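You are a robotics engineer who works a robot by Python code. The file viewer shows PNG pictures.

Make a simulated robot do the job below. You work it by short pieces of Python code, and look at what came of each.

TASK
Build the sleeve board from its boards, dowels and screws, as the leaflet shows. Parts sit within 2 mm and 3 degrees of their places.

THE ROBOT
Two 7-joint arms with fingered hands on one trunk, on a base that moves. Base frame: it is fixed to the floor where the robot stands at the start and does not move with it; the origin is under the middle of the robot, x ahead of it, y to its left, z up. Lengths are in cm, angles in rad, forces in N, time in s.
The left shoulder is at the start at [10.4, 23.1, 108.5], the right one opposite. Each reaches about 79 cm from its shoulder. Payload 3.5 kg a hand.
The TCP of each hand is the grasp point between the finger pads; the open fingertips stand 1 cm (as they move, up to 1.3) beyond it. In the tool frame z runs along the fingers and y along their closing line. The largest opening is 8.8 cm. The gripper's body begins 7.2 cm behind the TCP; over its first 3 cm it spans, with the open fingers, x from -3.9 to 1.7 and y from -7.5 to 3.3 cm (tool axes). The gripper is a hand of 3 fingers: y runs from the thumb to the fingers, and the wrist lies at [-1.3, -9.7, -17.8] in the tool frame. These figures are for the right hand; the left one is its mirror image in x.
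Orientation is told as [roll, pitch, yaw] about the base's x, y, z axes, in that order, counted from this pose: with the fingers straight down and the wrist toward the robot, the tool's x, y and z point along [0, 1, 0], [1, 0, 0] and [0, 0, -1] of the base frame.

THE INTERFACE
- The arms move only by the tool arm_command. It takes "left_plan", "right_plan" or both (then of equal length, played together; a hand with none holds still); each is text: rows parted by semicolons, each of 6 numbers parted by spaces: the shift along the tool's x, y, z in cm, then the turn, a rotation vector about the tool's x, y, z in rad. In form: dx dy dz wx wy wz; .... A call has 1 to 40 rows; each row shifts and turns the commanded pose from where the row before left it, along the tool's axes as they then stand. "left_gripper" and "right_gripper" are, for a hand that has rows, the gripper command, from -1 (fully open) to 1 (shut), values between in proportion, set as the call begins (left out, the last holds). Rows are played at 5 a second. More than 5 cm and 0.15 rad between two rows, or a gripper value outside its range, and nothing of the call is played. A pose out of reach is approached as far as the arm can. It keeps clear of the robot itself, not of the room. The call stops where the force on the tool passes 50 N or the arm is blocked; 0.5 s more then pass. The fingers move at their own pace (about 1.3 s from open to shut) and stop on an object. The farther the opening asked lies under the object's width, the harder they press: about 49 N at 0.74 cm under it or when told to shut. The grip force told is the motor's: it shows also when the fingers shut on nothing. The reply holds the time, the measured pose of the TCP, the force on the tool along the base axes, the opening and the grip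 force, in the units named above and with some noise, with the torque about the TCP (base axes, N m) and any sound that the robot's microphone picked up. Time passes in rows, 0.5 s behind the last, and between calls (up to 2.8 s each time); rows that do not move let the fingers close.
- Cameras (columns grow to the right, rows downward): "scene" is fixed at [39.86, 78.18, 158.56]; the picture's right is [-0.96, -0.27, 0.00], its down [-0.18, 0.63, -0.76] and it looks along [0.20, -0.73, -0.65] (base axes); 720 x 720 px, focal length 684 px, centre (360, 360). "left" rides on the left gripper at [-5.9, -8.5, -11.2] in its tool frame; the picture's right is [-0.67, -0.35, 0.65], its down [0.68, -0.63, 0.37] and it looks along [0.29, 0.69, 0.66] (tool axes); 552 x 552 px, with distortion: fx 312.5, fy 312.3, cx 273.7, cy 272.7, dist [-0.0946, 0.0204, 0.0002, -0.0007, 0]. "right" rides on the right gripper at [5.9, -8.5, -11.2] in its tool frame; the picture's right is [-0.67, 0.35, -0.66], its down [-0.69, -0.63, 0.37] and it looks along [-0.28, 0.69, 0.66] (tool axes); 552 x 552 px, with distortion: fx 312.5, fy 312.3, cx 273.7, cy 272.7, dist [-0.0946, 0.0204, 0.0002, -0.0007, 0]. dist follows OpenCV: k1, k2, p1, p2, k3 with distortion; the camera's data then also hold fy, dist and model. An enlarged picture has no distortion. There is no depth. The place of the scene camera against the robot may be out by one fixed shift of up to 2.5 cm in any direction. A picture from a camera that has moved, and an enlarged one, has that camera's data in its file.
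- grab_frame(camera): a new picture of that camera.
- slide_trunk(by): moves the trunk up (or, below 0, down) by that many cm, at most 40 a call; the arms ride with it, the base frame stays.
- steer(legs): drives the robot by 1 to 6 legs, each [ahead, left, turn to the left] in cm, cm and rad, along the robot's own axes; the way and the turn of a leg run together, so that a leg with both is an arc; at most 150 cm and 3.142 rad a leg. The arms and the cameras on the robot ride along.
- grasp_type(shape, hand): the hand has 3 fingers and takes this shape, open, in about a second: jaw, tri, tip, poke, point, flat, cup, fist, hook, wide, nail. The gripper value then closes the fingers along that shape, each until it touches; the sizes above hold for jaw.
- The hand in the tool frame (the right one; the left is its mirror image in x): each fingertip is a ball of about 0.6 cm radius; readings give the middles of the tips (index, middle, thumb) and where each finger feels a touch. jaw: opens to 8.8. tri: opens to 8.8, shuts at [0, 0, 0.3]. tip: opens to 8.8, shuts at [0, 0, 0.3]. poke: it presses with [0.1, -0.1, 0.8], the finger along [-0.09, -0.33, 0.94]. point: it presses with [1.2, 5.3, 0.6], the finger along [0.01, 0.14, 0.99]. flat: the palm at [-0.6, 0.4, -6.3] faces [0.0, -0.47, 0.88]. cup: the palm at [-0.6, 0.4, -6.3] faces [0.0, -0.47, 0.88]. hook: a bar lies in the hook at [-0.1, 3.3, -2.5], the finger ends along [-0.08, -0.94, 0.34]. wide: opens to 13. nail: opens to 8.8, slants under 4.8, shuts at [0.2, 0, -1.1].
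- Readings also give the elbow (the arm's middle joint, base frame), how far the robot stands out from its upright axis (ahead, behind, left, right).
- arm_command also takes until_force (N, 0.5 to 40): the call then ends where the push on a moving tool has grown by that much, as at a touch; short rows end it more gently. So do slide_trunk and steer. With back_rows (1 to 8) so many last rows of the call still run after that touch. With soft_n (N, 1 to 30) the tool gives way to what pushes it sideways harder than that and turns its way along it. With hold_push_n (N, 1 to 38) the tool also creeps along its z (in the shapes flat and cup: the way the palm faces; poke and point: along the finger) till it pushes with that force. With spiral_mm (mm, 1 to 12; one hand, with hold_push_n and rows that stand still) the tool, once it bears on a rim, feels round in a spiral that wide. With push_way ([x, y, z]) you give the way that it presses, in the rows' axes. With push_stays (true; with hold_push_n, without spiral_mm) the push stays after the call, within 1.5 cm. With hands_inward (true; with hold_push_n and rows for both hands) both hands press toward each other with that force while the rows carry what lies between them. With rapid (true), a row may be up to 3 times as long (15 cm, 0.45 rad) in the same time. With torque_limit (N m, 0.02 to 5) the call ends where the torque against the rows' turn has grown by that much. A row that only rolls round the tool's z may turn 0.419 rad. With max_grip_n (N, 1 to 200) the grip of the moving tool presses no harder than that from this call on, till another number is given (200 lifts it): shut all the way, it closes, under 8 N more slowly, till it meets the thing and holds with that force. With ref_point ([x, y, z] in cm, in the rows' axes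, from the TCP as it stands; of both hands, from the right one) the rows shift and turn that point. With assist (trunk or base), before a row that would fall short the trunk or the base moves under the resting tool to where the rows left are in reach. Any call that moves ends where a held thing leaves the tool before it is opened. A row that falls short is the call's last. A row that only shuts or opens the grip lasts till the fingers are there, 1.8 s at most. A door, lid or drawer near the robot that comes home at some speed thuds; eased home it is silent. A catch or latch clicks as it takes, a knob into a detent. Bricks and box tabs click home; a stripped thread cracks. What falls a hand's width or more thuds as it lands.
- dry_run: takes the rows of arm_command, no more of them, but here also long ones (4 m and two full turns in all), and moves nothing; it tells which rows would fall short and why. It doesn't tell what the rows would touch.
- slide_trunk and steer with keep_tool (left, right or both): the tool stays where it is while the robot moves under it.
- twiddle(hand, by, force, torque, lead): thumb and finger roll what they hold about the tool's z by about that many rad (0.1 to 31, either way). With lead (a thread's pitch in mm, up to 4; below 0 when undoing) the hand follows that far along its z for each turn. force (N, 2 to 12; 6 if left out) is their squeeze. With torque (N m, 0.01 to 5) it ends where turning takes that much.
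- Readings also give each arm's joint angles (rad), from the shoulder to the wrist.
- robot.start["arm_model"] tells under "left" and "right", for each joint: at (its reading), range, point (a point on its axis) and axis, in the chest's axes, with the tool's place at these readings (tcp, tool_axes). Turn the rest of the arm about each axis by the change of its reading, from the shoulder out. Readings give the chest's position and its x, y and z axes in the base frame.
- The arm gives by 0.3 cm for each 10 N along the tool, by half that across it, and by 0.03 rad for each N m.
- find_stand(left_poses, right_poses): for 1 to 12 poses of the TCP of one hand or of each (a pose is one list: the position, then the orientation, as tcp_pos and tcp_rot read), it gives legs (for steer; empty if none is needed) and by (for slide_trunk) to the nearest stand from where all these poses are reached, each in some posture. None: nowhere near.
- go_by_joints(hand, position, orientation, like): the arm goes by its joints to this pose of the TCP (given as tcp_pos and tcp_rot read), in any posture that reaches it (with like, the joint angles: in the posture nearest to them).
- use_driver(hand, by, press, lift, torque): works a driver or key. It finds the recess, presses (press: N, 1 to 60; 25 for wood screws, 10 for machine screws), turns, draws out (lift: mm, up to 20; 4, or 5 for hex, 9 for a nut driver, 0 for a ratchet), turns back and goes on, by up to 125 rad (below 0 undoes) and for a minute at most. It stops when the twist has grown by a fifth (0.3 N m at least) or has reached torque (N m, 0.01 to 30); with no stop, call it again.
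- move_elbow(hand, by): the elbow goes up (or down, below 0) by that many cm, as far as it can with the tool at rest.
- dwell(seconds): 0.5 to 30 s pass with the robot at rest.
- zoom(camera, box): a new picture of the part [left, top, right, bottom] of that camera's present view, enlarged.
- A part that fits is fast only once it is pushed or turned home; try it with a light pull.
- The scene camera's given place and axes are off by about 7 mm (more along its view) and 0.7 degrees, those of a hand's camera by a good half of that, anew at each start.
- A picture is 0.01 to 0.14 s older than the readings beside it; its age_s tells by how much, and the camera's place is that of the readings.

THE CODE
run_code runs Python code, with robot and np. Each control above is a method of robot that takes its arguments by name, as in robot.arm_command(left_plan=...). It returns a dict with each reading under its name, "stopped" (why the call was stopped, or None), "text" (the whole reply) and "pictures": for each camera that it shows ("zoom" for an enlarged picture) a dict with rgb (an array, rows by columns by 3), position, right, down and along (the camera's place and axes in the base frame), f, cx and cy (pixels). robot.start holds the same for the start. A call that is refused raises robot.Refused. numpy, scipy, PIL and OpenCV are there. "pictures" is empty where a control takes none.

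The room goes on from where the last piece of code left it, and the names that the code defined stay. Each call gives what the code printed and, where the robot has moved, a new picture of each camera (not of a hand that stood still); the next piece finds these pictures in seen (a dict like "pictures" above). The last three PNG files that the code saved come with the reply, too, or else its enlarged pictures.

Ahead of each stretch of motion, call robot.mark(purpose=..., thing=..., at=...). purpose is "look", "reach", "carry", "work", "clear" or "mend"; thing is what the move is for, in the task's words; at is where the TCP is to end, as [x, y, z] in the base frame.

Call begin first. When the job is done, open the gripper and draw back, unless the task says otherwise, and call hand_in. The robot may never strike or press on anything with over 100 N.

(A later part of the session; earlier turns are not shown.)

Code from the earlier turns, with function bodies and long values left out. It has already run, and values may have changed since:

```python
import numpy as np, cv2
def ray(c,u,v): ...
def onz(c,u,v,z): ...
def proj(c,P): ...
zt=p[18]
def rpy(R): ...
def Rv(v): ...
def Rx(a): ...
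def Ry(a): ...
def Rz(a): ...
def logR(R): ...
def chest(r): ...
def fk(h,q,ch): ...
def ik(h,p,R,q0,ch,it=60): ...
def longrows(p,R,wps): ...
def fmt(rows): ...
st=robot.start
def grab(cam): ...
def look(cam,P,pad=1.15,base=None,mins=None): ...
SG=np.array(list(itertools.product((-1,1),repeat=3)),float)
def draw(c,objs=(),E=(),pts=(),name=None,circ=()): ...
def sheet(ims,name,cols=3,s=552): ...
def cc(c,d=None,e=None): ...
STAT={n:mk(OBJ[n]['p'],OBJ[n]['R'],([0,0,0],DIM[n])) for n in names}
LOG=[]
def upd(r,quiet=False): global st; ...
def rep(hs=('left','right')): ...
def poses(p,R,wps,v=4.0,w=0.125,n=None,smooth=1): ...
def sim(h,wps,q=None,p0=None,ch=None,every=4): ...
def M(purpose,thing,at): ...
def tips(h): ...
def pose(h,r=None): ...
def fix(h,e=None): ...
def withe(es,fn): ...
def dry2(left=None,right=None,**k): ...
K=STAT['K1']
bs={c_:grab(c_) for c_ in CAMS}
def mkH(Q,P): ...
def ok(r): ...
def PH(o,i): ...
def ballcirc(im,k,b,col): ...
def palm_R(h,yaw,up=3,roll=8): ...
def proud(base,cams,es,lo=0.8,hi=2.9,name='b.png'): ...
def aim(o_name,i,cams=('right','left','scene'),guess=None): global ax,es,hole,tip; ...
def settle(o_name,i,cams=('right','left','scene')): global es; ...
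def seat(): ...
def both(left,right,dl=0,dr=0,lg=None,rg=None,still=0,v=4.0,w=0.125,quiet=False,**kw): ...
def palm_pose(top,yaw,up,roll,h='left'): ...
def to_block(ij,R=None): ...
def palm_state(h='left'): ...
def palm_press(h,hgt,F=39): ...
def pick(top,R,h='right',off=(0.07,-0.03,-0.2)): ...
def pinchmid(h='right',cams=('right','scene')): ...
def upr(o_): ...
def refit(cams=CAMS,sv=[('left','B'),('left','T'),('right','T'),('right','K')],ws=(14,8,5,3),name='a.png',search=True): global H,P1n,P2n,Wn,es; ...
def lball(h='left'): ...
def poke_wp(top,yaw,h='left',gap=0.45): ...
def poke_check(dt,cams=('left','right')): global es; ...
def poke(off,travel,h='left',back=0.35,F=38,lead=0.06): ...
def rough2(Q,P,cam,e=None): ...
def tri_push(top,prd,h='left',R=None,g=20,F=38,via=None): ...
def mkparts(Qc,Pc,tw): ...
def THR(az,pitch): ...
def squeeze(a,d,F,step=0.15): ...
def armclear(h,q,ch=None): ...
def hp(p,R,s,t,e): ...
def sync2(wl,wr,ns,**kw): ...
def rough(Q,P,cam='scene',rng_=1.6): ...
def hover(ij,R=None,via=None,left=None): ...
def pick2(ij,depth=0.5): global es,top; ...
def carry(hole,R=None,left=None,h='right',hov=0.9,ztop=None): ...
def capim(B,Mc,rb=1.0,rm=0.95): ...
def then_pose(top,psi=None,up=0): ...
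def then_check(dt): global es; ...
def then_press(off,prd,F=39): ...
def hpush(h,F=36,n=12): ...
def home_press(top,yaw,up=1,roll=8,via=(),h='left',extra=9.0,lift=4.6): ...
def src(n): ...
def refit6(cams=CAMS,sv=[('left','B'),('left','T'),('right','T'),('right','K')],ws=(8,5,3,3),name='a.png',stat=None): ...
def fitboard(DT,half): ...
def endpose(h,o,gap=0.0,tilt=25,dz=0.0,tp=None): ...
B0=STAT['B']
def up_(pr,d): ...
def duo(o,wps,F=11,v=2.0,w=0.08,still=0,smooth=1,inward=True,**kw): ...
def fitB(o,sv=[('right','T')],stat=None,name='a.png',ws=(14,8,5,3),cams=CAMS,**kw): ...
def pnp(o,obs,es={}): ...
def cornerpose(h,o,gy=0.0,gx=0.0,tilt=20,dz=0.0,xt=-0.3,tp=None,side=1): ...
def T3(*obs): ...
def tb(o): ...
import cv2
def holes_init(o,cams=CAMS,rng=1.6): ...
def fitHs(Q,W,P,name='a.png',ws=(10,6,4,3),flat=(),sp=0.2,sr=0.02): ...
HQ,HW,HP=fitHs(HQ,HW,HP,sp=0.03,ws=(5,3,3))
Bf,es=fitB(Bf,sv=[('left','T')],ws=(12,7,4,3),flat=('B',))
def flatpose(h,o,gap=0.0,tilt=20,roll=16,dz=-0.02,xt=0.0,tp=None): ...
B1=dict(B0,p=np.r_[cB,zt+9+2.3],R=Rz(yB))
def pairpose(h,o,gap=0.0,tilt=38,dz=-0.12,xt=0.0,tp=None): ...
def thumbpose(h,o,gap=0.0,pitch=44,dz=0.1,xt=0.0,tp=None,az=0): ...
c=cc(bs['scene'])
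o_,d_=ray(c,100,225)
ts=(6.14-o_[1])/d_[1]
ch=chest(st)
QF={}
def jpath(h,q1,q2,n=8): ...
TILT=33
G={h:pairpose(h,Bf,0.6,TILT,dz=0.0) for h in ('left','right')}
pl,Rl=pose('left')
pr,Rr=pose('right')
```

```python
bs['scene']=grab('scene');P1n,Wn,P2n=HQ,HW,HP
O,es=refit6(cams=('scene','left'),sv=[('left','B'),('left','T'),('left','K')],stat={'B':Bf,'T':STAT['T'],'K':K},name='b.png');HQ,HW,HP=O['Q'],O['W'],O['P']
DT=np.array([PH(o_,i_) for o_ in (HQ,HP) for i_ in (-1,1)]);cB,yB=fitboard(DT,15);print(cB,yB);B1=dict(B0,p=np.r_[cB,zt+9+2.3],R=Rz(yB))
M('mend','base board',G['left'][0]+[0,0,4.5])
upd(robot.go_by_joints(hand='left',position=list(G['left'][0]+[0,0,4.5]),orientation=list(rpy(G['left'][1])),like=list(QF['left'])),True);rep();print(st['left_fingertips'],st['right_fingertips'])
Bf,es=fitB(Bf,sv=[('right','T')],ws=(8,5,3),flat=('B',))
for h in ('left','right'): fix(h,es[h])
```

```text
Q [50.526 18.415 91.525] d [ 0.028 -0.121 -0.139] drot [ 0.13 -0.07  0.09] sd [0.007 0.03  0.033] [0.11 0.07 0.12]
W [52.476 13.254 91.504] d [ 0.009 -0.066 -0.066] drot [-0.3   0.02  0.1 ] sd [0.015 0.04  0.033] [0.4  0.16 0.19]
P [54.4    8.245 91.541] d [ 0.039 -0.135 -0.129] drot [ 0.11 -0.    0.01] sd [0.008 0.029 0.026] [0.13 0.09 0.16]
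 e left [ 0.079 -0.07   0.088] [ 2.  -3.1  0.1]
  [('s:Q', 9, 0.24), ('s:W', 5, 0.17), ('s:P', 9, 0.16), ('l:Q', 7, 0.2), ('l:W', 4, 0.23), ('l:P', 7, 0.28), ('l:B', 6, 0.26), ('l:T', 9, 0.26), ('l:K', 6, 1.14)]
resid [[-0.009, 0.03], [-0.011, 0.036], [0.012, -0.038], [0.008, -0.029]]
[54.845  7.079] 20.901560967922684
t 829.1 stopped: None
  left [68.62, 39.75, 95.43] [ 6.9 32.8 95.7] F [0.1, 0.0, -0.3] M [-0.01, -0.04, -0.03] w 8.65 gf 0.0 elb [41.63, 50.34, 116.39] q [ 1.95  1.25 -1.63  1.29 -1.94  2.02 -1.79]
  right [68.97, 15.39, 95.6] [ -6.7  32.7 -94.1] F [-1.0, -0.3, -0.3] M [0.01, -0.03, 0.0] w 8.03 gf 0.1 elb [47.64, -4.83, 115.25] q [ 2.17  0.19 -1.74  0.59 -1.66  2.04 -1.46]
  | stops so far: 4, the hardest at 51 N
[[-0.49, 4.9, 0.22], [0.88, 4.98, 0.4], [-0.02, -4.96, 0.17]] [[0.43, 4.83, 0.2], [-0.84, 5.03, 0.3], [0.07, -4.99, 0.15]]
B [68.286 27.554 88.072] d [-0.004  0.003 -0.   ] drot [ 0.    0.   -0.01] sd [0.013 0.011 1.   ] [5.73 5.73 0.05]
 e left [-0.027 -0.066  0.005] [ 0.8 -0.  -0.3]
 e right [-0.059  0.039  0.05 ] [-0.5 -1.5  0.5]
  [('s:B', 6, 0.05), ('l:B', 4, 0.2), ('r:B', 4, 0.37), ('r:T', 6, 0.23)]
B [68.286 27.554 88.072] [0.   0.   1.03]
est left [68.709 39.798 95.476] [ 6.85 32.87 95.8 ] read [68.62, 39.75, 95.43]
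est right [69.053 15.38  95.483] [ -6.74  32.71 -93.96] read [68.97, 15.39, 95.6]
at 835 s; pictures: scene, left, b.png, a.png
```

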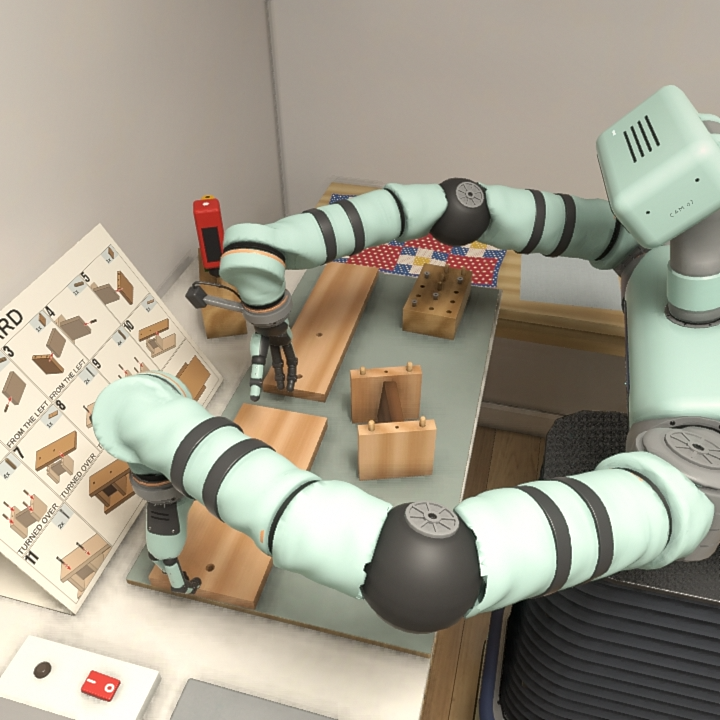

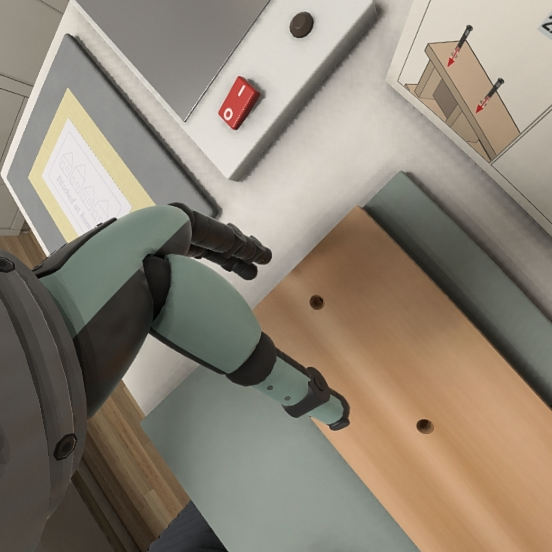

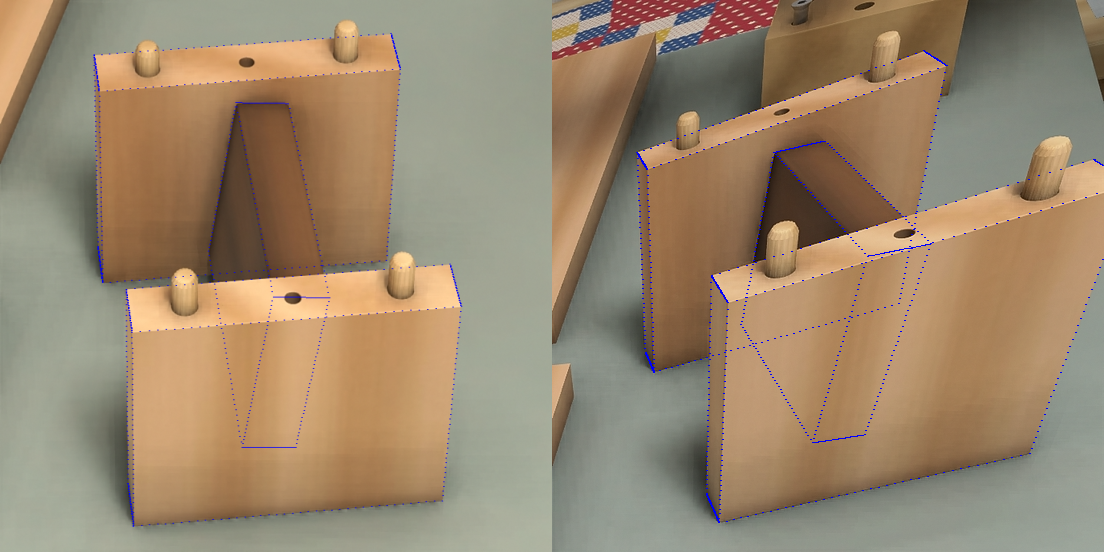

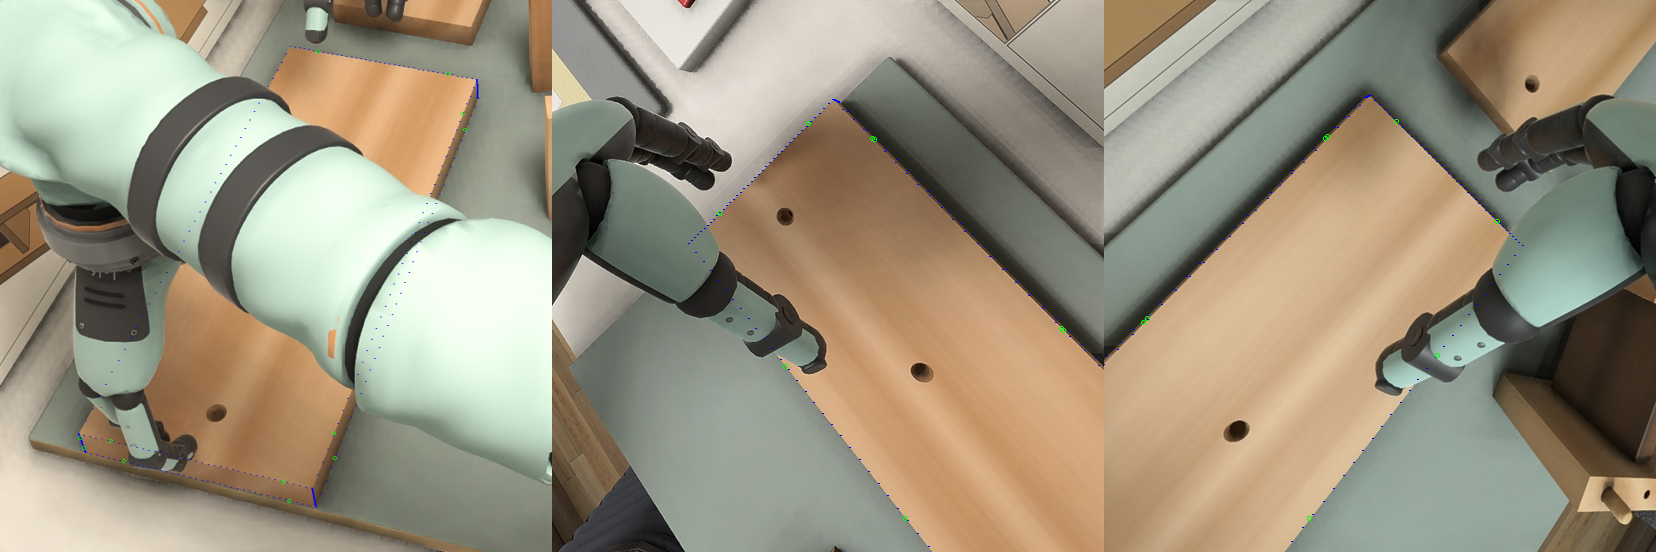

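```python
HQ,HW,HP=[dict(o_,p=o_['p']+np.array([-0.03,0.125,0.135])) for o_ in (HQ,HW,HP)];DT=np.array([PH(o_,i_) for o_ in (HQ,HP) for i_ in (-1,1)]);cB,yB=fitboard(DT,15);print(cB,yB)
TJ={h:np.array(st[h+'_fingertips']) for h in ('left','right')}
G={h:pairpose(h,Bf,0.35,TILT,dz=0.03) for h in ('left','right')}
M('reach','base board',G['right'][0]);both([up_(G['left'],[0,0,1.6])+(1.5,),G['left']+(0.7,)],[up_(G['right'],[0,0,1.6])+(1.5,),G['right']+(0.7,)],quiet=True)
def tb(o,idx=[0,1]):
    for h in ('left','right'): print(' ',h,((tips(h)[idx]-o['p'])@o['R']).round(2).tolist(),'F',st[h+'_contact_force'],'M',st[h+'_ft_torque'],'tips',st[h+'_fingertips'][:2],LOG[-1].get(h+'_touch'))
tb(Bf)
if max(np.linalg.norm(st[h+'_contact_force']) for h in G)<2.5:
    M('work','base board',G['right'][0]+[0,1,0]);squeeze(Bf['R'][:,1],1.3,11,0.1);tb(Bf)
```

```text
resid [[-0.009, 0.03], [-0.011, 0.036], [0.012, -0.038], [0.008, -0.029]]
[54.815  7.204] 20.901560967922684
  left [[0.53, 15.99, -0.03], [-0.86, 15.99, -0.03]] F [-0.6, -0.5, 0.6] M [0.0, 0.03, -0.01] tips [[-0.49, 4.9, 0.22], [0.88, 4.98, 0.4]] None
  right [[0.8, -15.89, 0.07], [-0.49, -15.89, 0.07]] F [1.0, 0.3, 0.2] M [-0.02, 0.02, -0.04] tips [[0.43, 4.83, 0.2], [-0.84, 5.03, 0.3]] None
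t 842.4 stopped: stopped in row 13 (right hand): the force on the tool changed by as much as was asked; the commanded pose now lies on the row's line, as far along as the tool got
  left [68.45, 38.99, 90.89] [ 9.2 31.6 95. ] F [-0.2, 11.5, -0.4] M [0.29, -0.03, -0.05] w 8.78 gf 0.1 elb [42.55, 49.97, 114.2] q [ 1.85  1.21 -1.6   1.3  -1.96  1.97 -1.77]
  right [69.46, 16.18, 90.95] [ -9.8  31.5 -98.8] F [1.2, -9.8, -2.3] M [-0.2, -0.02, 0.08] w 7.89 gf 0.1 elb [46.48, -1.05, 110.43] q [ 2.06  0.01 -1.69  0.28 -1.81  2.15 -1.58]
  | left_touch: [[-0.5, 4.72, 0.46], [1.04, 4.73, 0.54], -]
  | right_touch: [[0.52, 4.18, 0.53], [-1.01, 4.32, 0.49], -]
  | left joints allow a turn about the tool's z of: [1.571, -0.873]
  | right joints allow a turn about the tool's z of: [0.0, -2.269]
  | stops so far: 4, the hardest at 51 N
  | stopped in row 13 (right hand): the force on the tool changed by as much as was asked; the commanded pose now lies on the row's line, as far along as the tool got
thumb distance 13.05522621483817
  left [[0.52, 15.59, -0.05], [-0.95, 15.67, 0.04]] F [-0.2, 11.5, -0.4] M [0.29, -0.03, -0.05] tips [[-0.48, 5.03, 0.2], [0.99, 5.13, 0.26]] [[-0.5, 4.72, 0.46], [1.04, 4.73, 0.54], None]
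  right [[0.77, -15.1, 0.21], [-0.66, -15.13, 0.27]] F [1.2, -9.8, -2.3] M [-0.2, -0.02, 0.08] tips [[0.49, 4.54, 0.27], [-0.93, 4.74, 0.32]] [[0.52, 4.18, 0.53], [-1.01, 4.32, 0.49], None]
at 843 s; pictures: scene, right, left
```

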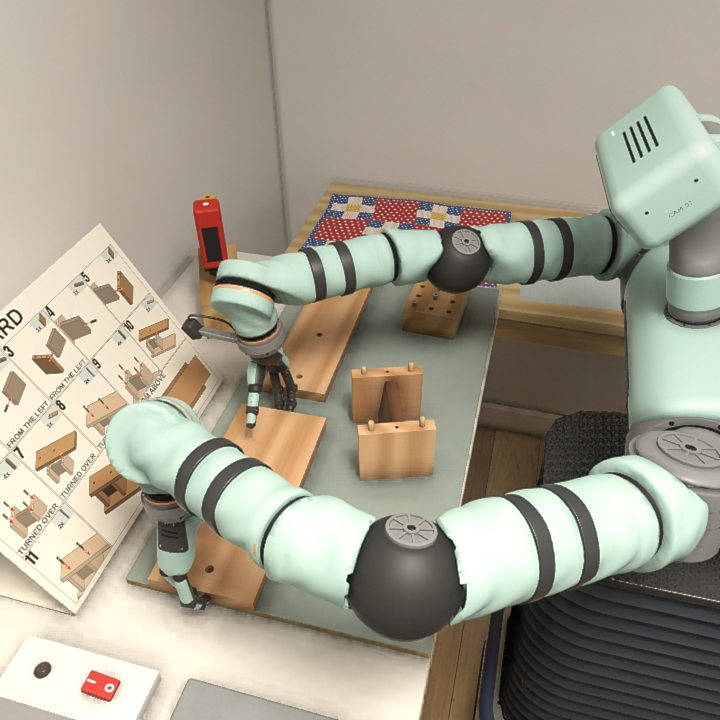

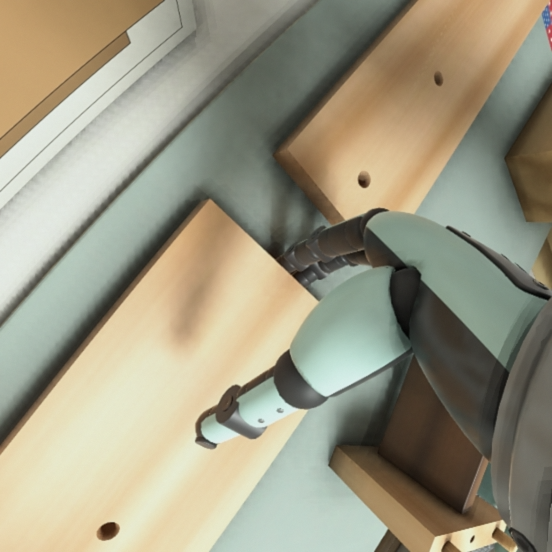

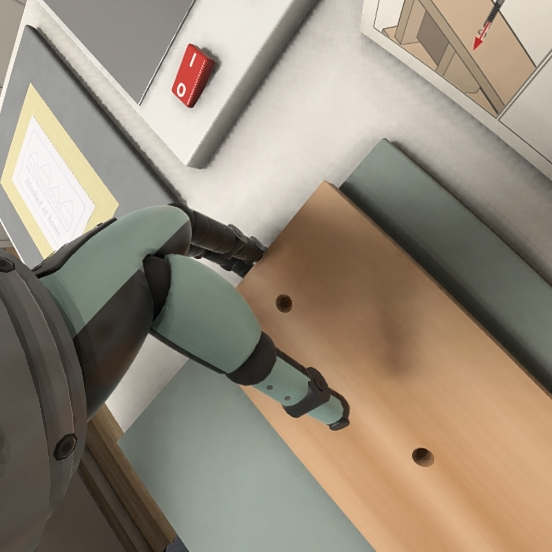

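```python
def duo(o,wps,v=2.0,w=0.08,still=0,smooth=1,tight=0.0,dry=False,**kw):
    """carry object o through waypoints (p,R[,v]) with both hands rigidly"""
    PS=poses(o['p'],o['R'],wps,v=v,w=w,smooth=smooth);PS=PS+[PS[-1]]*still;A={}
    for h,s in (('left',1),('right',-1)):
        p,R=pose(h);pl,Rl=o['R'].T@(p-o['p'])-[0,s*tight,0],o['R'].T@R
        A[h+'_plan']=fmt(longrows(p,R,[(P+Q@pl,Q@Rl) for P,Q in PS]))
    t=robot.dry_run(**A)['text']
    if dry: print(len(PS),t.split('\nleft fing')[0]);return
    if not t.startswith('every'): print(t);raise RuntimeError('short')
    r=ok(upd(robot.arm_command(**A,**kw),True));print('rows',len(PS),'t',st['clock'],r['stopped'])
    for h in ('left','right'): print(' ',h,st[h+'_tcp_pos'],'F',st[h+'_contact_force'],r.get(h+'_mean force'),'q',np.round(st[h+'_joint angles'],2))
    print([l for l in r['text'].split('\n') if 'heard' in l or 'left the' in l]);return dict(o,p=PS[-1][0],R=PS[-1][1])
Bh=dict(Bf,p=Bf['p']+[0,0.25,0])
M('carry','base board',pose('right')[0]+[-0.4,-0.4,2.3])
Bh=duo(Bh,[(Bh['p']+[-0.4,-0.4,2.3],Bh['R'])],v=0.7,tight=0.08);tb(Bh)
Bh,es=fitB(holes_init(Bh,cams=('left','right')),sv=[('right','T')],ws=(10,6,4,3));tb(Bh)
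r=upd(robot.dwell(seconds=0.5),True);print(st['clock']);tb(Bh)
```

```text
rows 6 t 845.2 None
  left [68.22, 38.58, 93.2] F [-0.9, 10.8, -2.3] None q [ 1.9   1.22 -1.6   1.31 -1.96  2.03 -1.79]
  right [69.03, 15.75, 93.38] F [0.8, -10.7, -2.0] None q [ 2.1   0.13 -1.65  0.5  -1.79  2.12 -1.47]
[]
  left [[0.71, 15.21, -0.07], [-0.71, 15.22, 0.06]] F [-0.9, 10.8, -2.3] M [0.21, -0.01, -0.06] tips [[-0.51, 4.94, 0.24], [0.92, 4.97, 0.31]] [[-0.49, 4.63, 0.42], [0.91, 4.61, 0.51], None]
  right [[0.71, -15.55, 0.25], [-0.71, -15.65, 0.26]] F [0.8, -10.7, -2.0] M [-0.21, -0.03, 0.06] tips [[0.49, 4.73, 0.21], [-0.9, 5.02, 0.26]] [[0.49, 4.39, 0.35], [-0.98, 4.59, 0.53], None]
holes off [[-0.3, -0.3, 0.0], [-0.2, -0.35, 0.0]]
B [67.937 27.184 90.221] d [ 0.234  0.108 -0.151] drot [-0.09 -4.38 -0.66] sd [0.016 0.025 0.04 ] [0.08 0.2  0.05]
 e left [-0.016  0.018  0.113] [0.7 0.2 0. ]
 e right [-0.035  0.16  -0.041] [-0.5  0.7  0.5]
  [('s:B', 6, 0.12), ('l:B', 4, 0.19), ('r:B', 4, 0.15), ('r:T', 5, 0.14)]
B [67.937 27.184 90.221] [-0.15 -4.38  0.89]
  left [[0.64, 15.43, 0.08], [-0.77, 15.44, 0.32]] F [-0.9, 10.8, -2.3] M [0.21, -0.01, -0.06] tips [[-0.51, 4.94, 0.24], [0.92, 4.97, 0.31]] [[-0.49, 4.63, 0.42], [0.91, 4.61, 0.51], None]
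  right [[0.73, -15.33, 0.3], [-0.69, -15.43, 0.41]] F [0.8, -10.7, -2.0] M [-0.21, -0.03, 0.06] tips [[0.49, 4.73, 0.21], [-0.9, 5.02, 0.26]] [[0.49, 4.39, 0.35], [-0.98, 4.59, 0.53], None]
851.5
  left [[0.81, 15.49, 0.07], [-0.68, 15.44, 0.35]] F [-0.7, 10.7, -2.4] M [0.23, -0.02, -0.03] tips [[-0.6, 5.01, 0.23], [0.92, 4.97, 0.31]] [[-0.43, 4.56, 0.3], [0.91, 4.68, 0.45], None]
  right [[0.65, -15.28, 0.19], [-0.69, -15.42, 0.41]] F [0.1, -10.5, -2.4] M [-0.22, -0.01, 0.07] tips [[0.44, 4.77, 0.33], [-0.9, 5.02, 0.26]] [[0.5, 4.37, 0.54], [-0.94, 4.57, 0.67], None]
at 852 s; pictures: scene, right, left, a.png
```

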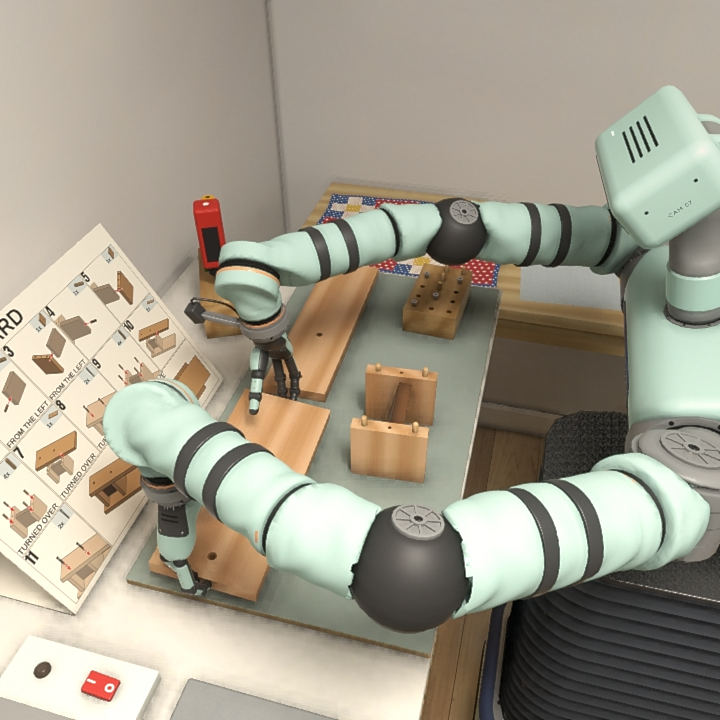

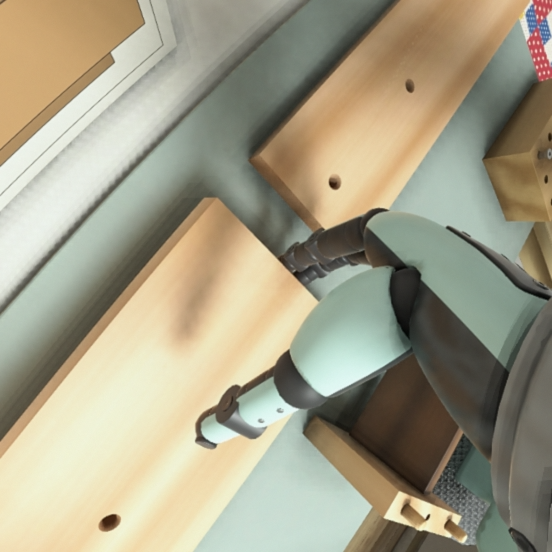

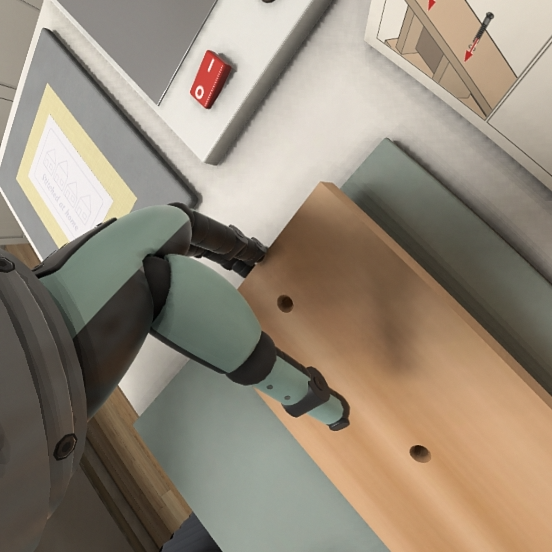

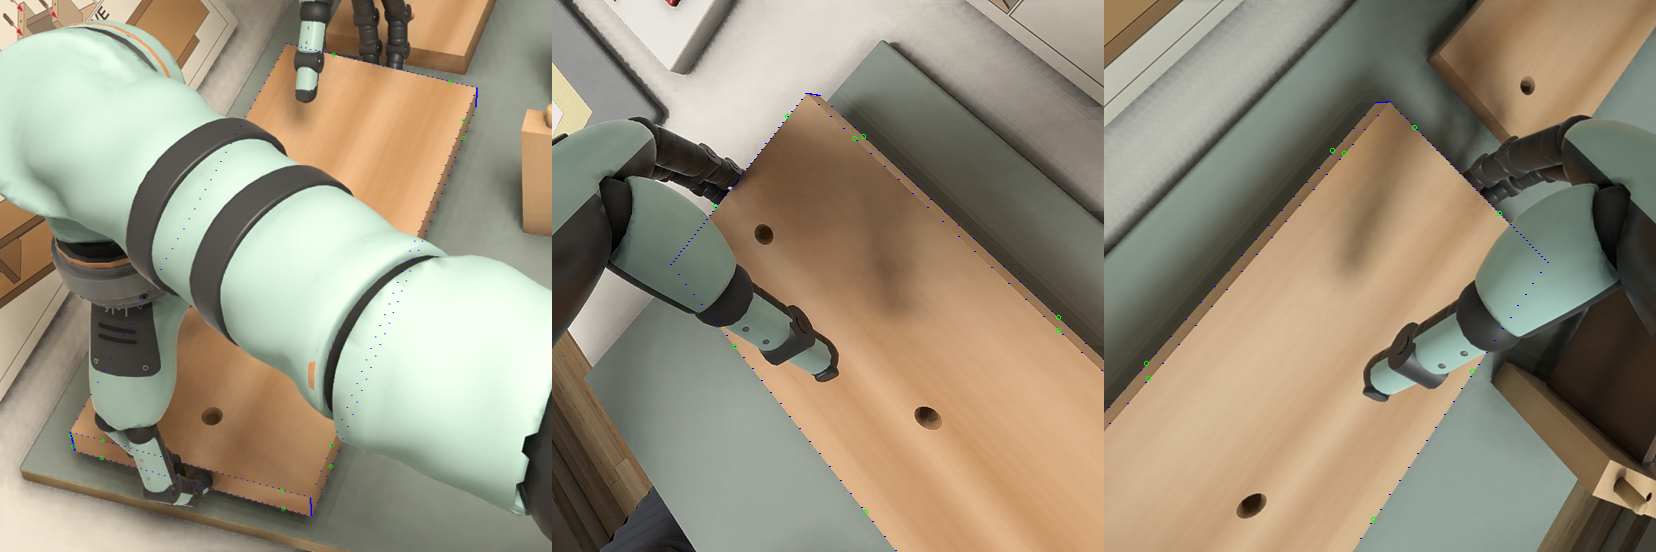

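```python
def findH(Q,P,rng=3.0,arng=32,z=None,base=None):
    """wide search in the scene picture by the two pilot holes and the posts' top outlines"""
    Hh=mkH(Q,P);L=np.linalg.norm(Q['p']-P['p'])/2;c0=np.r_[Hh['p'][:2],zt+4.5]
    c=look('scene',c0+SG*[8.5,8.5,5.5],1.0,base=bs['scene']);k=cc(c);a0=np.degrees(logR(Hh['R']))[2]
    I=cv2.GaussianBlur(c['rgb'].astype(np.float32),(0,0),2.5);Gm=np.sqrt(np.sqrt((cv2.Sobel(I,-1,1,0)**2+cv2.Sobel(I,-1,0,1)**2).sum(2)));Gm=cv2.GaussianBlur(Gm,(0,0),1.5)
    t=np.linspace(-1,1,9)[:,None];X=np.concatenate([np.array([0,s*L+d,4.5])+t*[5,0,0] for s in (-1,1) for d in (-.9,.9)]+[np.array([d,s*L+.9,0.5])+t*[0,0,3.8] for d in (-5,5) for s in (-1,1)]+[np.array([0,L+.9,-4.5])+t*[5,0,0]])
    def srch(As,D):
        best=[]
        for a in As:
            U=proj(k,((X@Rz(a).T)[None]+D[:,None]+c0).reshape(-1,3));U=np.clip(U,0,719).astype(int);s=Gm[U[:,1],U[:,0]].reshape(len(D),-1).mean(1);i=s.argmax();best.append((s[i],a,D[i]))
        return max(best,key=lambda b:b[0])
    g=np.arange(-rng,rng+.01,.2);s,a,D=srch(a0+np.arange(-arng,arng+.1,2),np.stack(np.meshgrid(g,g,[0]),-1).reshape(-1,3))
    g=np.arange(-.25,.26,.05);s,a,D=srch(a+np.arange(-2,2.1,.5),D+np.stack(np.meshgrid(g,g,[0]),-1).reshape(-1,3))
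    print('H search',(c0+D).round(2),a,round(float(s),1));ay=Rz(a)[:,1];return c0+D+ay*L,c0+D-ay*L,c
import time;t0=time.time()
Qc,Pc,c=findH(HQ,HP);print(time.time()-t0)
HQ,HW,HP=fitHs(*mkparts(Qc,Pc,-7),flat=('Q','P'),name='b.png',sr=0.05,ws=(6,4,3));print(time.time()-t0)
Bh,es=fitB(Bh,sv=[('right','T')],ws=(8,4,3),name=None);print(time.time()-t0);tb(Bh)
```

```text
H search [51.78 13.45 91.68] 4.354828904425073 8.8
4.9899656772613525
Q [51.395 18.872 91.675] d [ 0.026 -0.008 -0.   ] drot [ 0.    0.   -0.02] sd [0.006 0.009 0.2  ] [2.86 2.86 0.15]
W [51.806 13.435 91.702] d [ 0.023 -0.02   0.026] drot [ 0.15 -1.73 -0.99] sd [0.103 0.149 0.139] [2.76 1.65 0.44]
P [52.208  8.035 91.675] d [0.012 0.006 0.   ] drot [0.   0.   0.07] sd [0.008 0.011 0.2  ] [2.86 2.86 0.19]
  [('s:Q', 9, 0.47), ('s:W', 2, 0.14), ('s:P', 9, 0.51)]
H [51.802 13.454 91.675] yaw 4.29 spacing 10.867 twists [0.0, -8.73, 0.0]
9.080554485321045
B [67.917 27.271 90.063] d [-0.021  0.087 -0.157] drot [-0.2  -0.38  0.13] sd [0.017 0.025 0.038] [0.09 0.2  0.05]
 e left [-0.013 -0.015  0.162] [ 1.5  0.3 -0.4]
 e right [-0.05   0.167 -0.018] [0.3 0.7 1.1]
  [('s:B', 6, 0.26), ('l:B', 4, 0.44), ('r:B', 4, 0.33), ('r:T', 5, 0.19)]
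B [67.917 27.271 90.063] [-0.35 -4.76  1.03]
24.083168268203735
  left [[0.89, 15.4, 0.27], [-0.61, 15.35, 0.56]] F [-0.7, 10.7, -2.4] M [0.23, -0.02, -0.03] tips [[-0.6, 5.01, 0.23], [0.92, 4.97, 0.31]] [[-0.43, 4.56, 0.3], [0.91, 4.68, 0.45], None]
  right [[0.65, -15.37, 0.29], [-0.69, -15.51, 0.52]] F [0.1, -10.5, -2.4] M [-0.22, -0.01, 0.07] tips [[0.44, 4.77, 0.33], [-0.9, 5.02, 0.26]] [[0.5, 4.37, 0.54], [-0.94, 4.57, 0.67], None]
at 859 s; pictures: b.png
```

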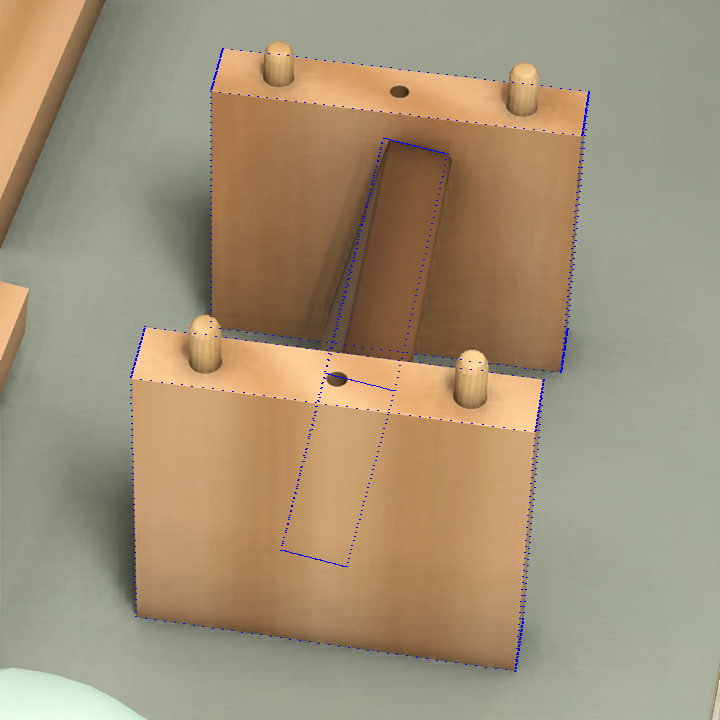

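```python
DT=np.array([PH(o_,i_) for o_ in (HQ,HP) for i_ in (-1,1)]);cB,yB=fitboard(DT,15);R1=Rz(yB);zT=zt+9+1.37+0.9
Bh=dict(Bh,p=Bh['p']-[0,0,0.12])
M('carry','base board',pose('right')[0]+np.r_[cB,zT]-Bh['p'])
Bh=duo(Bh,[(Bh['p']+[-1.5,-6,9.5],Rz(2)),(np.r_[0.75*cB+0.25*Bh['p'][:2],zT+2.0],R1),(np.r_[cB,zT+1.2],R1),(np.r_[cB,zT+0.55],R1,0.6)],v=3.2,tight=0.06)
if min(abs(st['left_contact_force'][1]),abs(st['right_contact_force'][1]))>5:
    PS=[(np.r_[cB,zT+0.55-1.0*t],R1@Rx(-0.45*t)) for t in np.linspace(0,1,6)[1:]];A={}
    for h in ('left','right'):
        p,R=pose(h);pl,Rl=Bh['R'].T@(p-Bh['p']),Bh['R'].T@R;A[h+'_plan']=fmt(longrows(p,R,[(P+Q@pl,Q@Rl) for P,Q in PS]))
    r=ok(upd(robot.arm_command(**A,until_force=6.5),True));rep();Bh=dict(Bh,p=np.r_[cB,zT-0.1]);tb(Bh)
```

```text
resid [[-0.0, 0.033], [-0.0, 0.035], [0.001, -0.04], [-0.0, -0.027]]
rows 13 t 863.0 None
  left [52.14, 17.9, 102.45] F [-0.7, 11.4, -1.9] None q [ 2.07  1.09 -1.32  1.88 -1.75  2.22 -1.03]
  right [53.97, -4.76, 102.07] F [1.2, -11.1, -2.6] None q [ 2.17  1.13 -1.5   1.82 -1.68  2.14 -1.16]
[]
t 864.8 stopped: None
  left [52.16, 17.96, 101.64] [ 15.1  31.3 100.9] F [-0.3, 10.8, 2.2] M [0.38, 0.08, -0.08] w 8.62 gf 0.1 elb [43.81, 45.78, 119.08] q [ 2.05  1.09 -1.32  1.89 -1.75  2.21 -1.01]
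  right [53.83, -4.92, 101.11] [-15.8  31.1 -98.8] F [1.3, -10.9, -1.0] M [-0.34, -0.04, 0.09] w 8.08 gf 0.0 elb [42.63, -31.04, 120.92] q [ 2.15  1.12 -1.51  1.83 -1.69  2.13 -1.15]
  | left_touch: [[-0.52, 4.45, 0.46], [0.93, 4.5, 0.47], -]
  | right_touch: [[0.6, 4.35, 0.36], [-0.99, 4.56, 0.54], -]
  | left joints allow a turn about the tool's z of: [2.443, -3.665]
  | right joints allow a turn about the tool's z of: [4.014, -2.269]
  | stops so far: 4, the hardest at 51 N
  left [[0.61, 15.14, 0.41], [-0.72, 15.08, 0.79]] F [-0.3, 10.8, 2.2] M [0.38, 0.08, -0.08] tips [[-0.46, 4.88, 0.3], [0.92, 4.76, 0.28]] [[-0.52, 4.45, 0.46], [0.93, 4.5, 0.47], None]
  right [[0.21, -15.5, 0.02], [-1.31, -15.69, 0.15]] F [1.3, -10.9, -1.0] M [-0.34, -0.04, 0.09] tips [[0.53, 4.61, 0.3], [-0.96, 5.0, 0.32]] [[0.6, 4.35, 0.36], [-0.99, 4.56, 0.54], None]
at 865 s; pictures: scene, right, left
```

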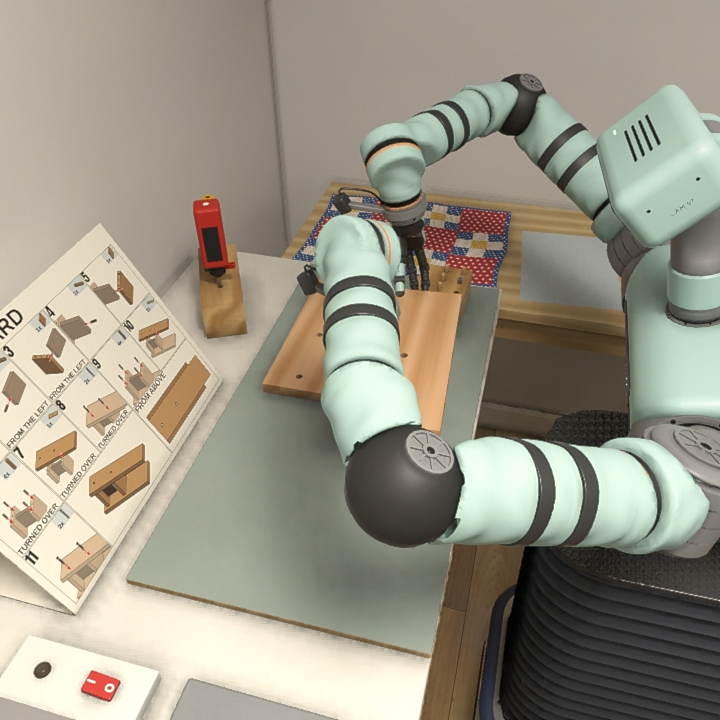

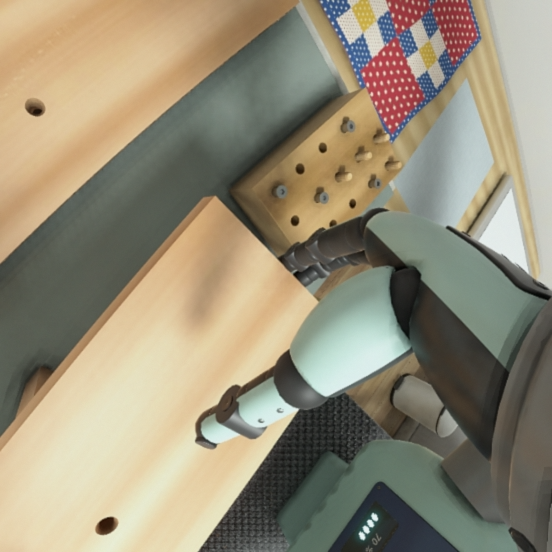

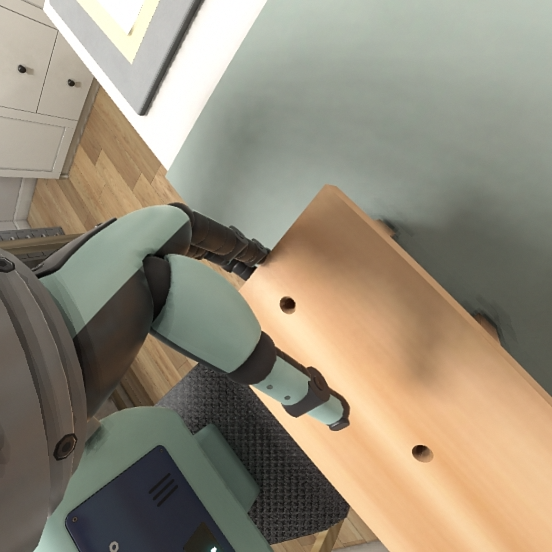

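```python
bs['scene']=grab('scene')
Bh,es=fitB(holes_init(Bh,cams=('left','right'),rng=1.0),sv=[('right','T')],ws=(10,6,4,3),name='a.png');tb(Bh)
ft=lambda o_:o_['p']+np.array([[5,-4.5,0.9],[5,-4.5,-0.9],[5,0,0.9],[5,0,-0.9],[2,-4.5,0]])@o_['R'].T
cz=[look('left',ft(HQ),1.5),look('left',ft(HP),1.5),look('right',ft(HP),1.5)]
sheet(withe(es,lambda:[draw(c_,[HQ,HP,Bh]) for c_ in cz]),'b.png')
```

```text
holes off [[-0.6, 0.0, 0.0], [-0.5, -0.05, 0.0]]
B [52.12   6.671 98.275] d [ 0.299 -0.04  -0.07 ] drot [ 0.45  2.13 -1.04] sd [0.013 0.064 0.056] [0.22 0.24 0.06]
 e left [ 0.067 -0.02  -0.052] [-0.3  0.8 -0.8]
 e right [-0.02  -0.001 -0.046] [-0.4 -0.2  0.5]
  [('s:B', 4, 0.26), ('l:B', 4, 0.09), ('r:B', 4, 0.08), ('r:T', 2, 0.89)]
B [52.12   6.671 98.275] [0.54 2.11 3.81]
  left [[0.65, 15.24, 0.34], [-0.69, 15.17, 0.68]] F [-0.3, 10.8, 2.2] M [0.38, 0.08, -0.08] tips [[-0.46, 4.88, 0.3], [0.92, 4.76, 0.28]] [[-0.52, 4.45, 0.46], [0.93, 4.5, 0.47], None]
  right [[0.53, -15.41, 0.27], [-0.99, -15.61, 0.35]] F [1.3, -10.9, -1.0] M [-0.34, -0.04, 0.09] tips [[0.53, 4.61, 0.3], [-0.96, 5.0, 0.32]] [[0.6, 4.35, 0.36], [-0.99, 4.56, 0.54], None]
at 876 s; pictures: a.png, b.png
```

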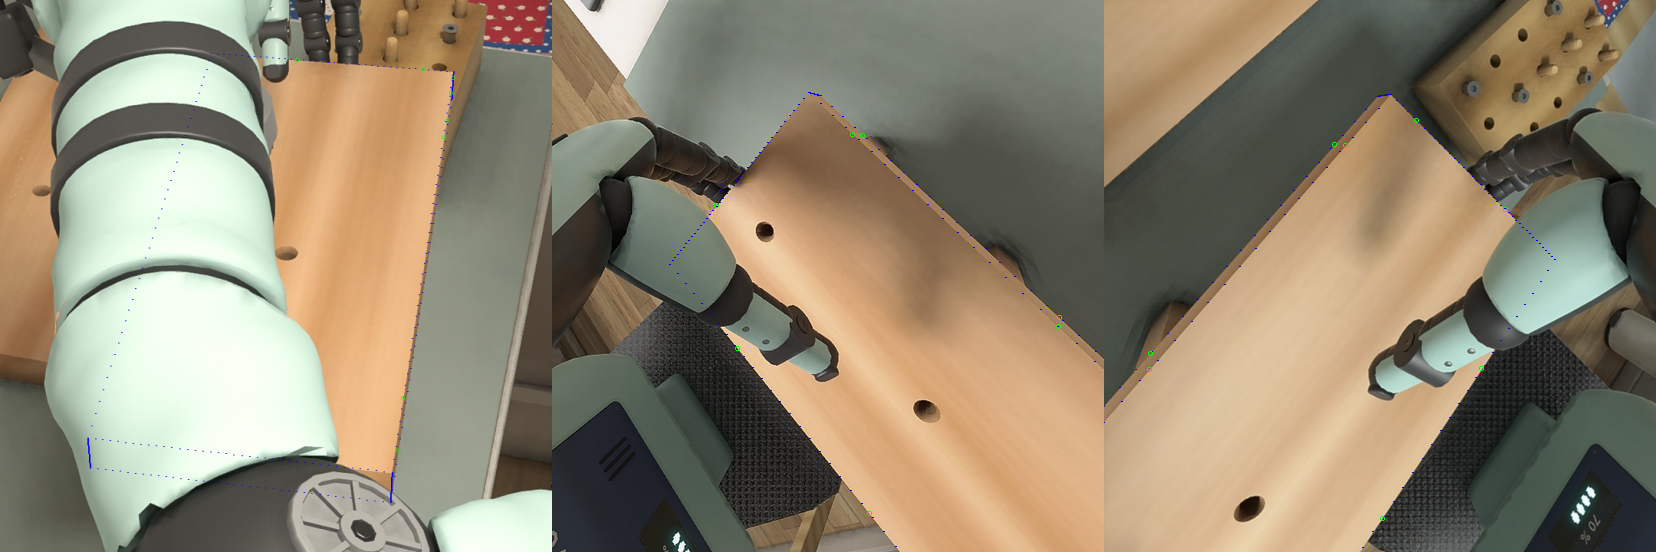

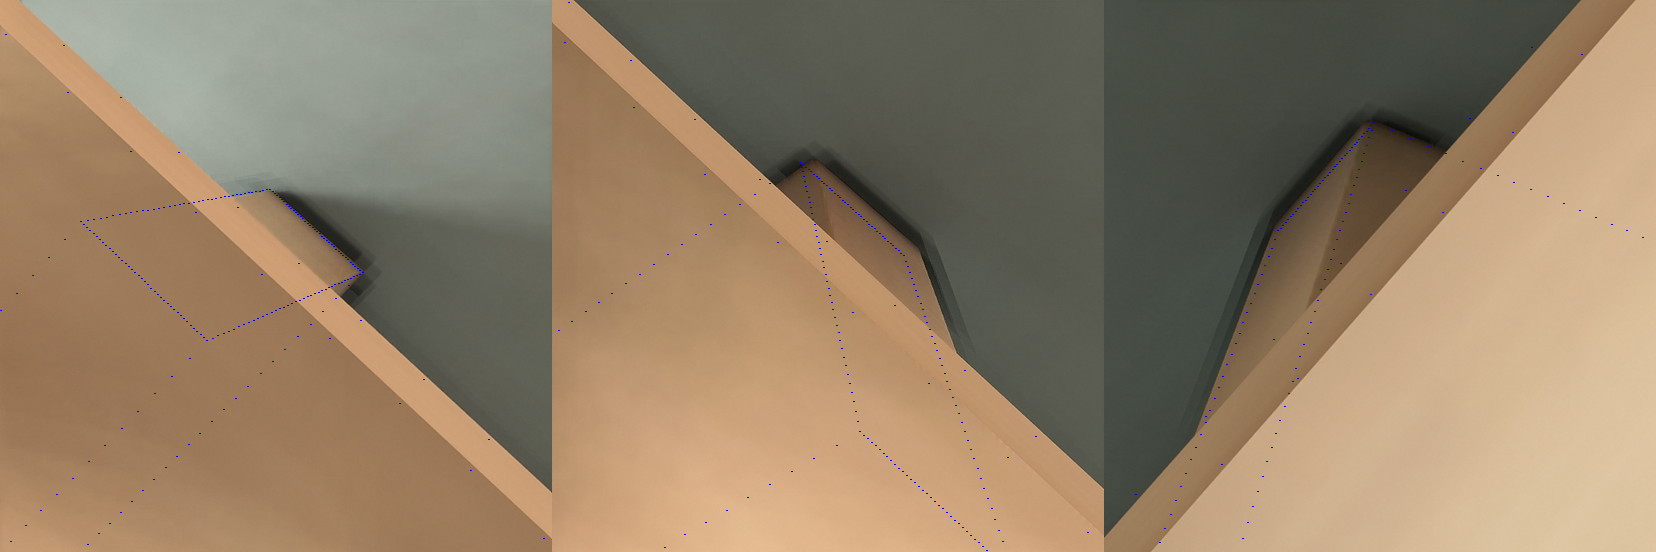

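```python
Hc=mkH(HQ,HP);print(Hc['boxes'])
Ls=np.linalg.norm(HQ['p']-HP['p'])/2
obs=[(0,(5,Ls+.9,-4.5),(272,191)),(0,(5,Ls-.9,-4.5),(365,272)),(1,(5,-Ls+.9,-4.5),(263,158)),(1,(5,-Ls-.9,-4.5),(368,250)),(2,(5,-Ls-.9,-4.5),(264,120)),(2,(5,-Ls+.9,-4.5),(170,226))]
for i_,l_,u_ in obs:
    X=onz(cc(cz[i_],None,es[cz[i_]['cam']]),*u_,zt);print(cz[i_]['cam'],((X-Hc['p'])@Hc['R']-l_).round(2))
def offs(Bo,DT):
    half=Bo['boxes'][0][1][1];L=np.array([[-3.3,half-2.9,-.9],[3.3,half-2.9,-.9],[-3.3,half-13.7,-.9],[3.3,half-13.7,-.9]]);X=Bo['p']+L@Bo['R'].T;print('holes minus dowels (z: over post)',(X-DT).round(2).tolist());return X-DT
offs(Bh,DT);print(cB,yB)
```

```text
[(array([0. , 5.4, 0. ]), array([5. , 0.9, 4.5])), (array([ 0. , -5.4,  0. ]), array([5. , 0.9, 4.5])), (array([0., 0., 0.]), array([0.9, 4.5, 3.5]))]
left [ 0.   -0.04  0.  ]
left [ 0.04 -0.02  0.  ]
left [ 0.18 -0.05  0.  ]
left [ 0.21 -0.04  0.  ]
right [0.08 0.   0.  ]
right [ 0.08 -0.03  0.  ]
holes minus dowels (z: over post) [[-0.11, -0.09, 1.45], [-0.11, -0.15, 1.21], [-0.21, -0.02, 1.33], [-0.21, -0.1, 1.09]]
[52.306  6.773] 4.314201629825112
at 876 s; pictures: none, as the robot has not moved
```

```python
def duo2(o,PS,tight=0.0,**kw):
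    A={}
    for h,s in (('left',1),('right',-1)):
        p,R=pose(h);pl,Rl=o['R'].T@(p-o['p'])-[0,s*tight,0],o['R'].T@R;A[h+'_plan']=fmt(longrows(p,R,[(P+Q@pl,Q@Rl) for P,Q in PS]))
    r=ok(upd(robot.arm_command(**A,**kw),True));print('t',st['clock'],r['stopped'],[l for l in r['text'].split('\n') if 'heard' in l]);return r
def rel(o,d,rx=0,ry=0,rz=0): return (o['p']+o['R']@np.array(d,float),o['R']@Rz(rz)@Rx(rx)@Ry(ry))
def lerp(a,b,n): return [(a[0]+(b[0]-a[0])*t,a[1]@Rv(t*logR(a[1].T@b[1]))) for t in np.linspace(0,1,n+1)[1:]]
a0=rel(Bh,[0,0,0]);a1=rel(Bh,[0.05,0,0.3],0.35,-0.4,0.15);a2=rel(Bh,[0.36,0.06,0.3],0.35,-1.2,1.15);a3=rel(Bh,[0.36,0.06,-0.3],-0.45,-1.2,1.15)
M('carry','base board',pose('right')[0]+[0.6,0,-0.2])
duo2(Bh,lerp(a0,a1,1)+lerp(a1,a2,2)+[a2]+lerp(a2,a3,5),until_force=7)
def lookB(Bo,name='b.png'):
    global es,cz
    bs['scene']=grab('scene');Bo,es=fitB(Bo,sv=[('right','T')],ws=(10,6,4,3),name=None);tb(Bo)
    cz=[look('left',ft(HQ),1.5),look('left',ft(HP),1.5),look('right',ft(HP),1.5)]
    sheet(withe(es,lambda:[draw(c_,[HQ,HP,Bo]) for c_ in cz]),name);offs(Bo,DT);return Bo
Bh=lookB(dict(Bh,p=a3[0]+[0,0,0.2],R=a2[1]))
```

```text
t 879.0 None []
B [52.445  6.574 97.964] d [-0.018 -0.183 -0.199] drot [-0.16 -0.91 -0.2 ] sd [0.023 0.054 0.054] [0.23 0.25 0.08]
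 e left [ 0.037 -0.009 -0.009] [ 0.1  0.4 -0.1]
 e right [-0.043  0.044 -0.101] [-1.1 -1.2  0.7]
  [('s:B', 2, 0.13), ('l:B', 4, 0.04), ('r:B', 4, 0.11), ('r:T', 4, 0.22)]
B [52.445  6.574 97.964] [0.76 0.01 4.75]
  left [[0.6, 15.51, 0.17], [-0.78, 15.28, 0.41]] F [-1.1, 9.0, 3.4] M [0.34, 0.06, -0.11] tips [[-0.5, 5.03, 0.15], [0.9, 4.85, 0.32]] [[-0.51, 4.6, 0.38], [0.92, 4.79, 0.53], None]
  right [[0.8, -15.24, 0.37], [-0.68, -15.44, 0.43]] F [1.1, -9.5, 0.2] M [-0.22, -0.01, 0.08] tips [[0.53, 4.61, 0.3], [-0.91, 5.0, 0.35]] [[0.51, 4.4, 0.55], [-1.02, 4.62, 0.57], None]
holes minus dowels (z: over post) [[0.05, -0.25, 1.05], [0.05, -0.2, 1.05], [0.13, -0.17, 0.91], [0.13, -0.14, 0.91]]
at 887 s; pictures: scene, right, left, b.png
```

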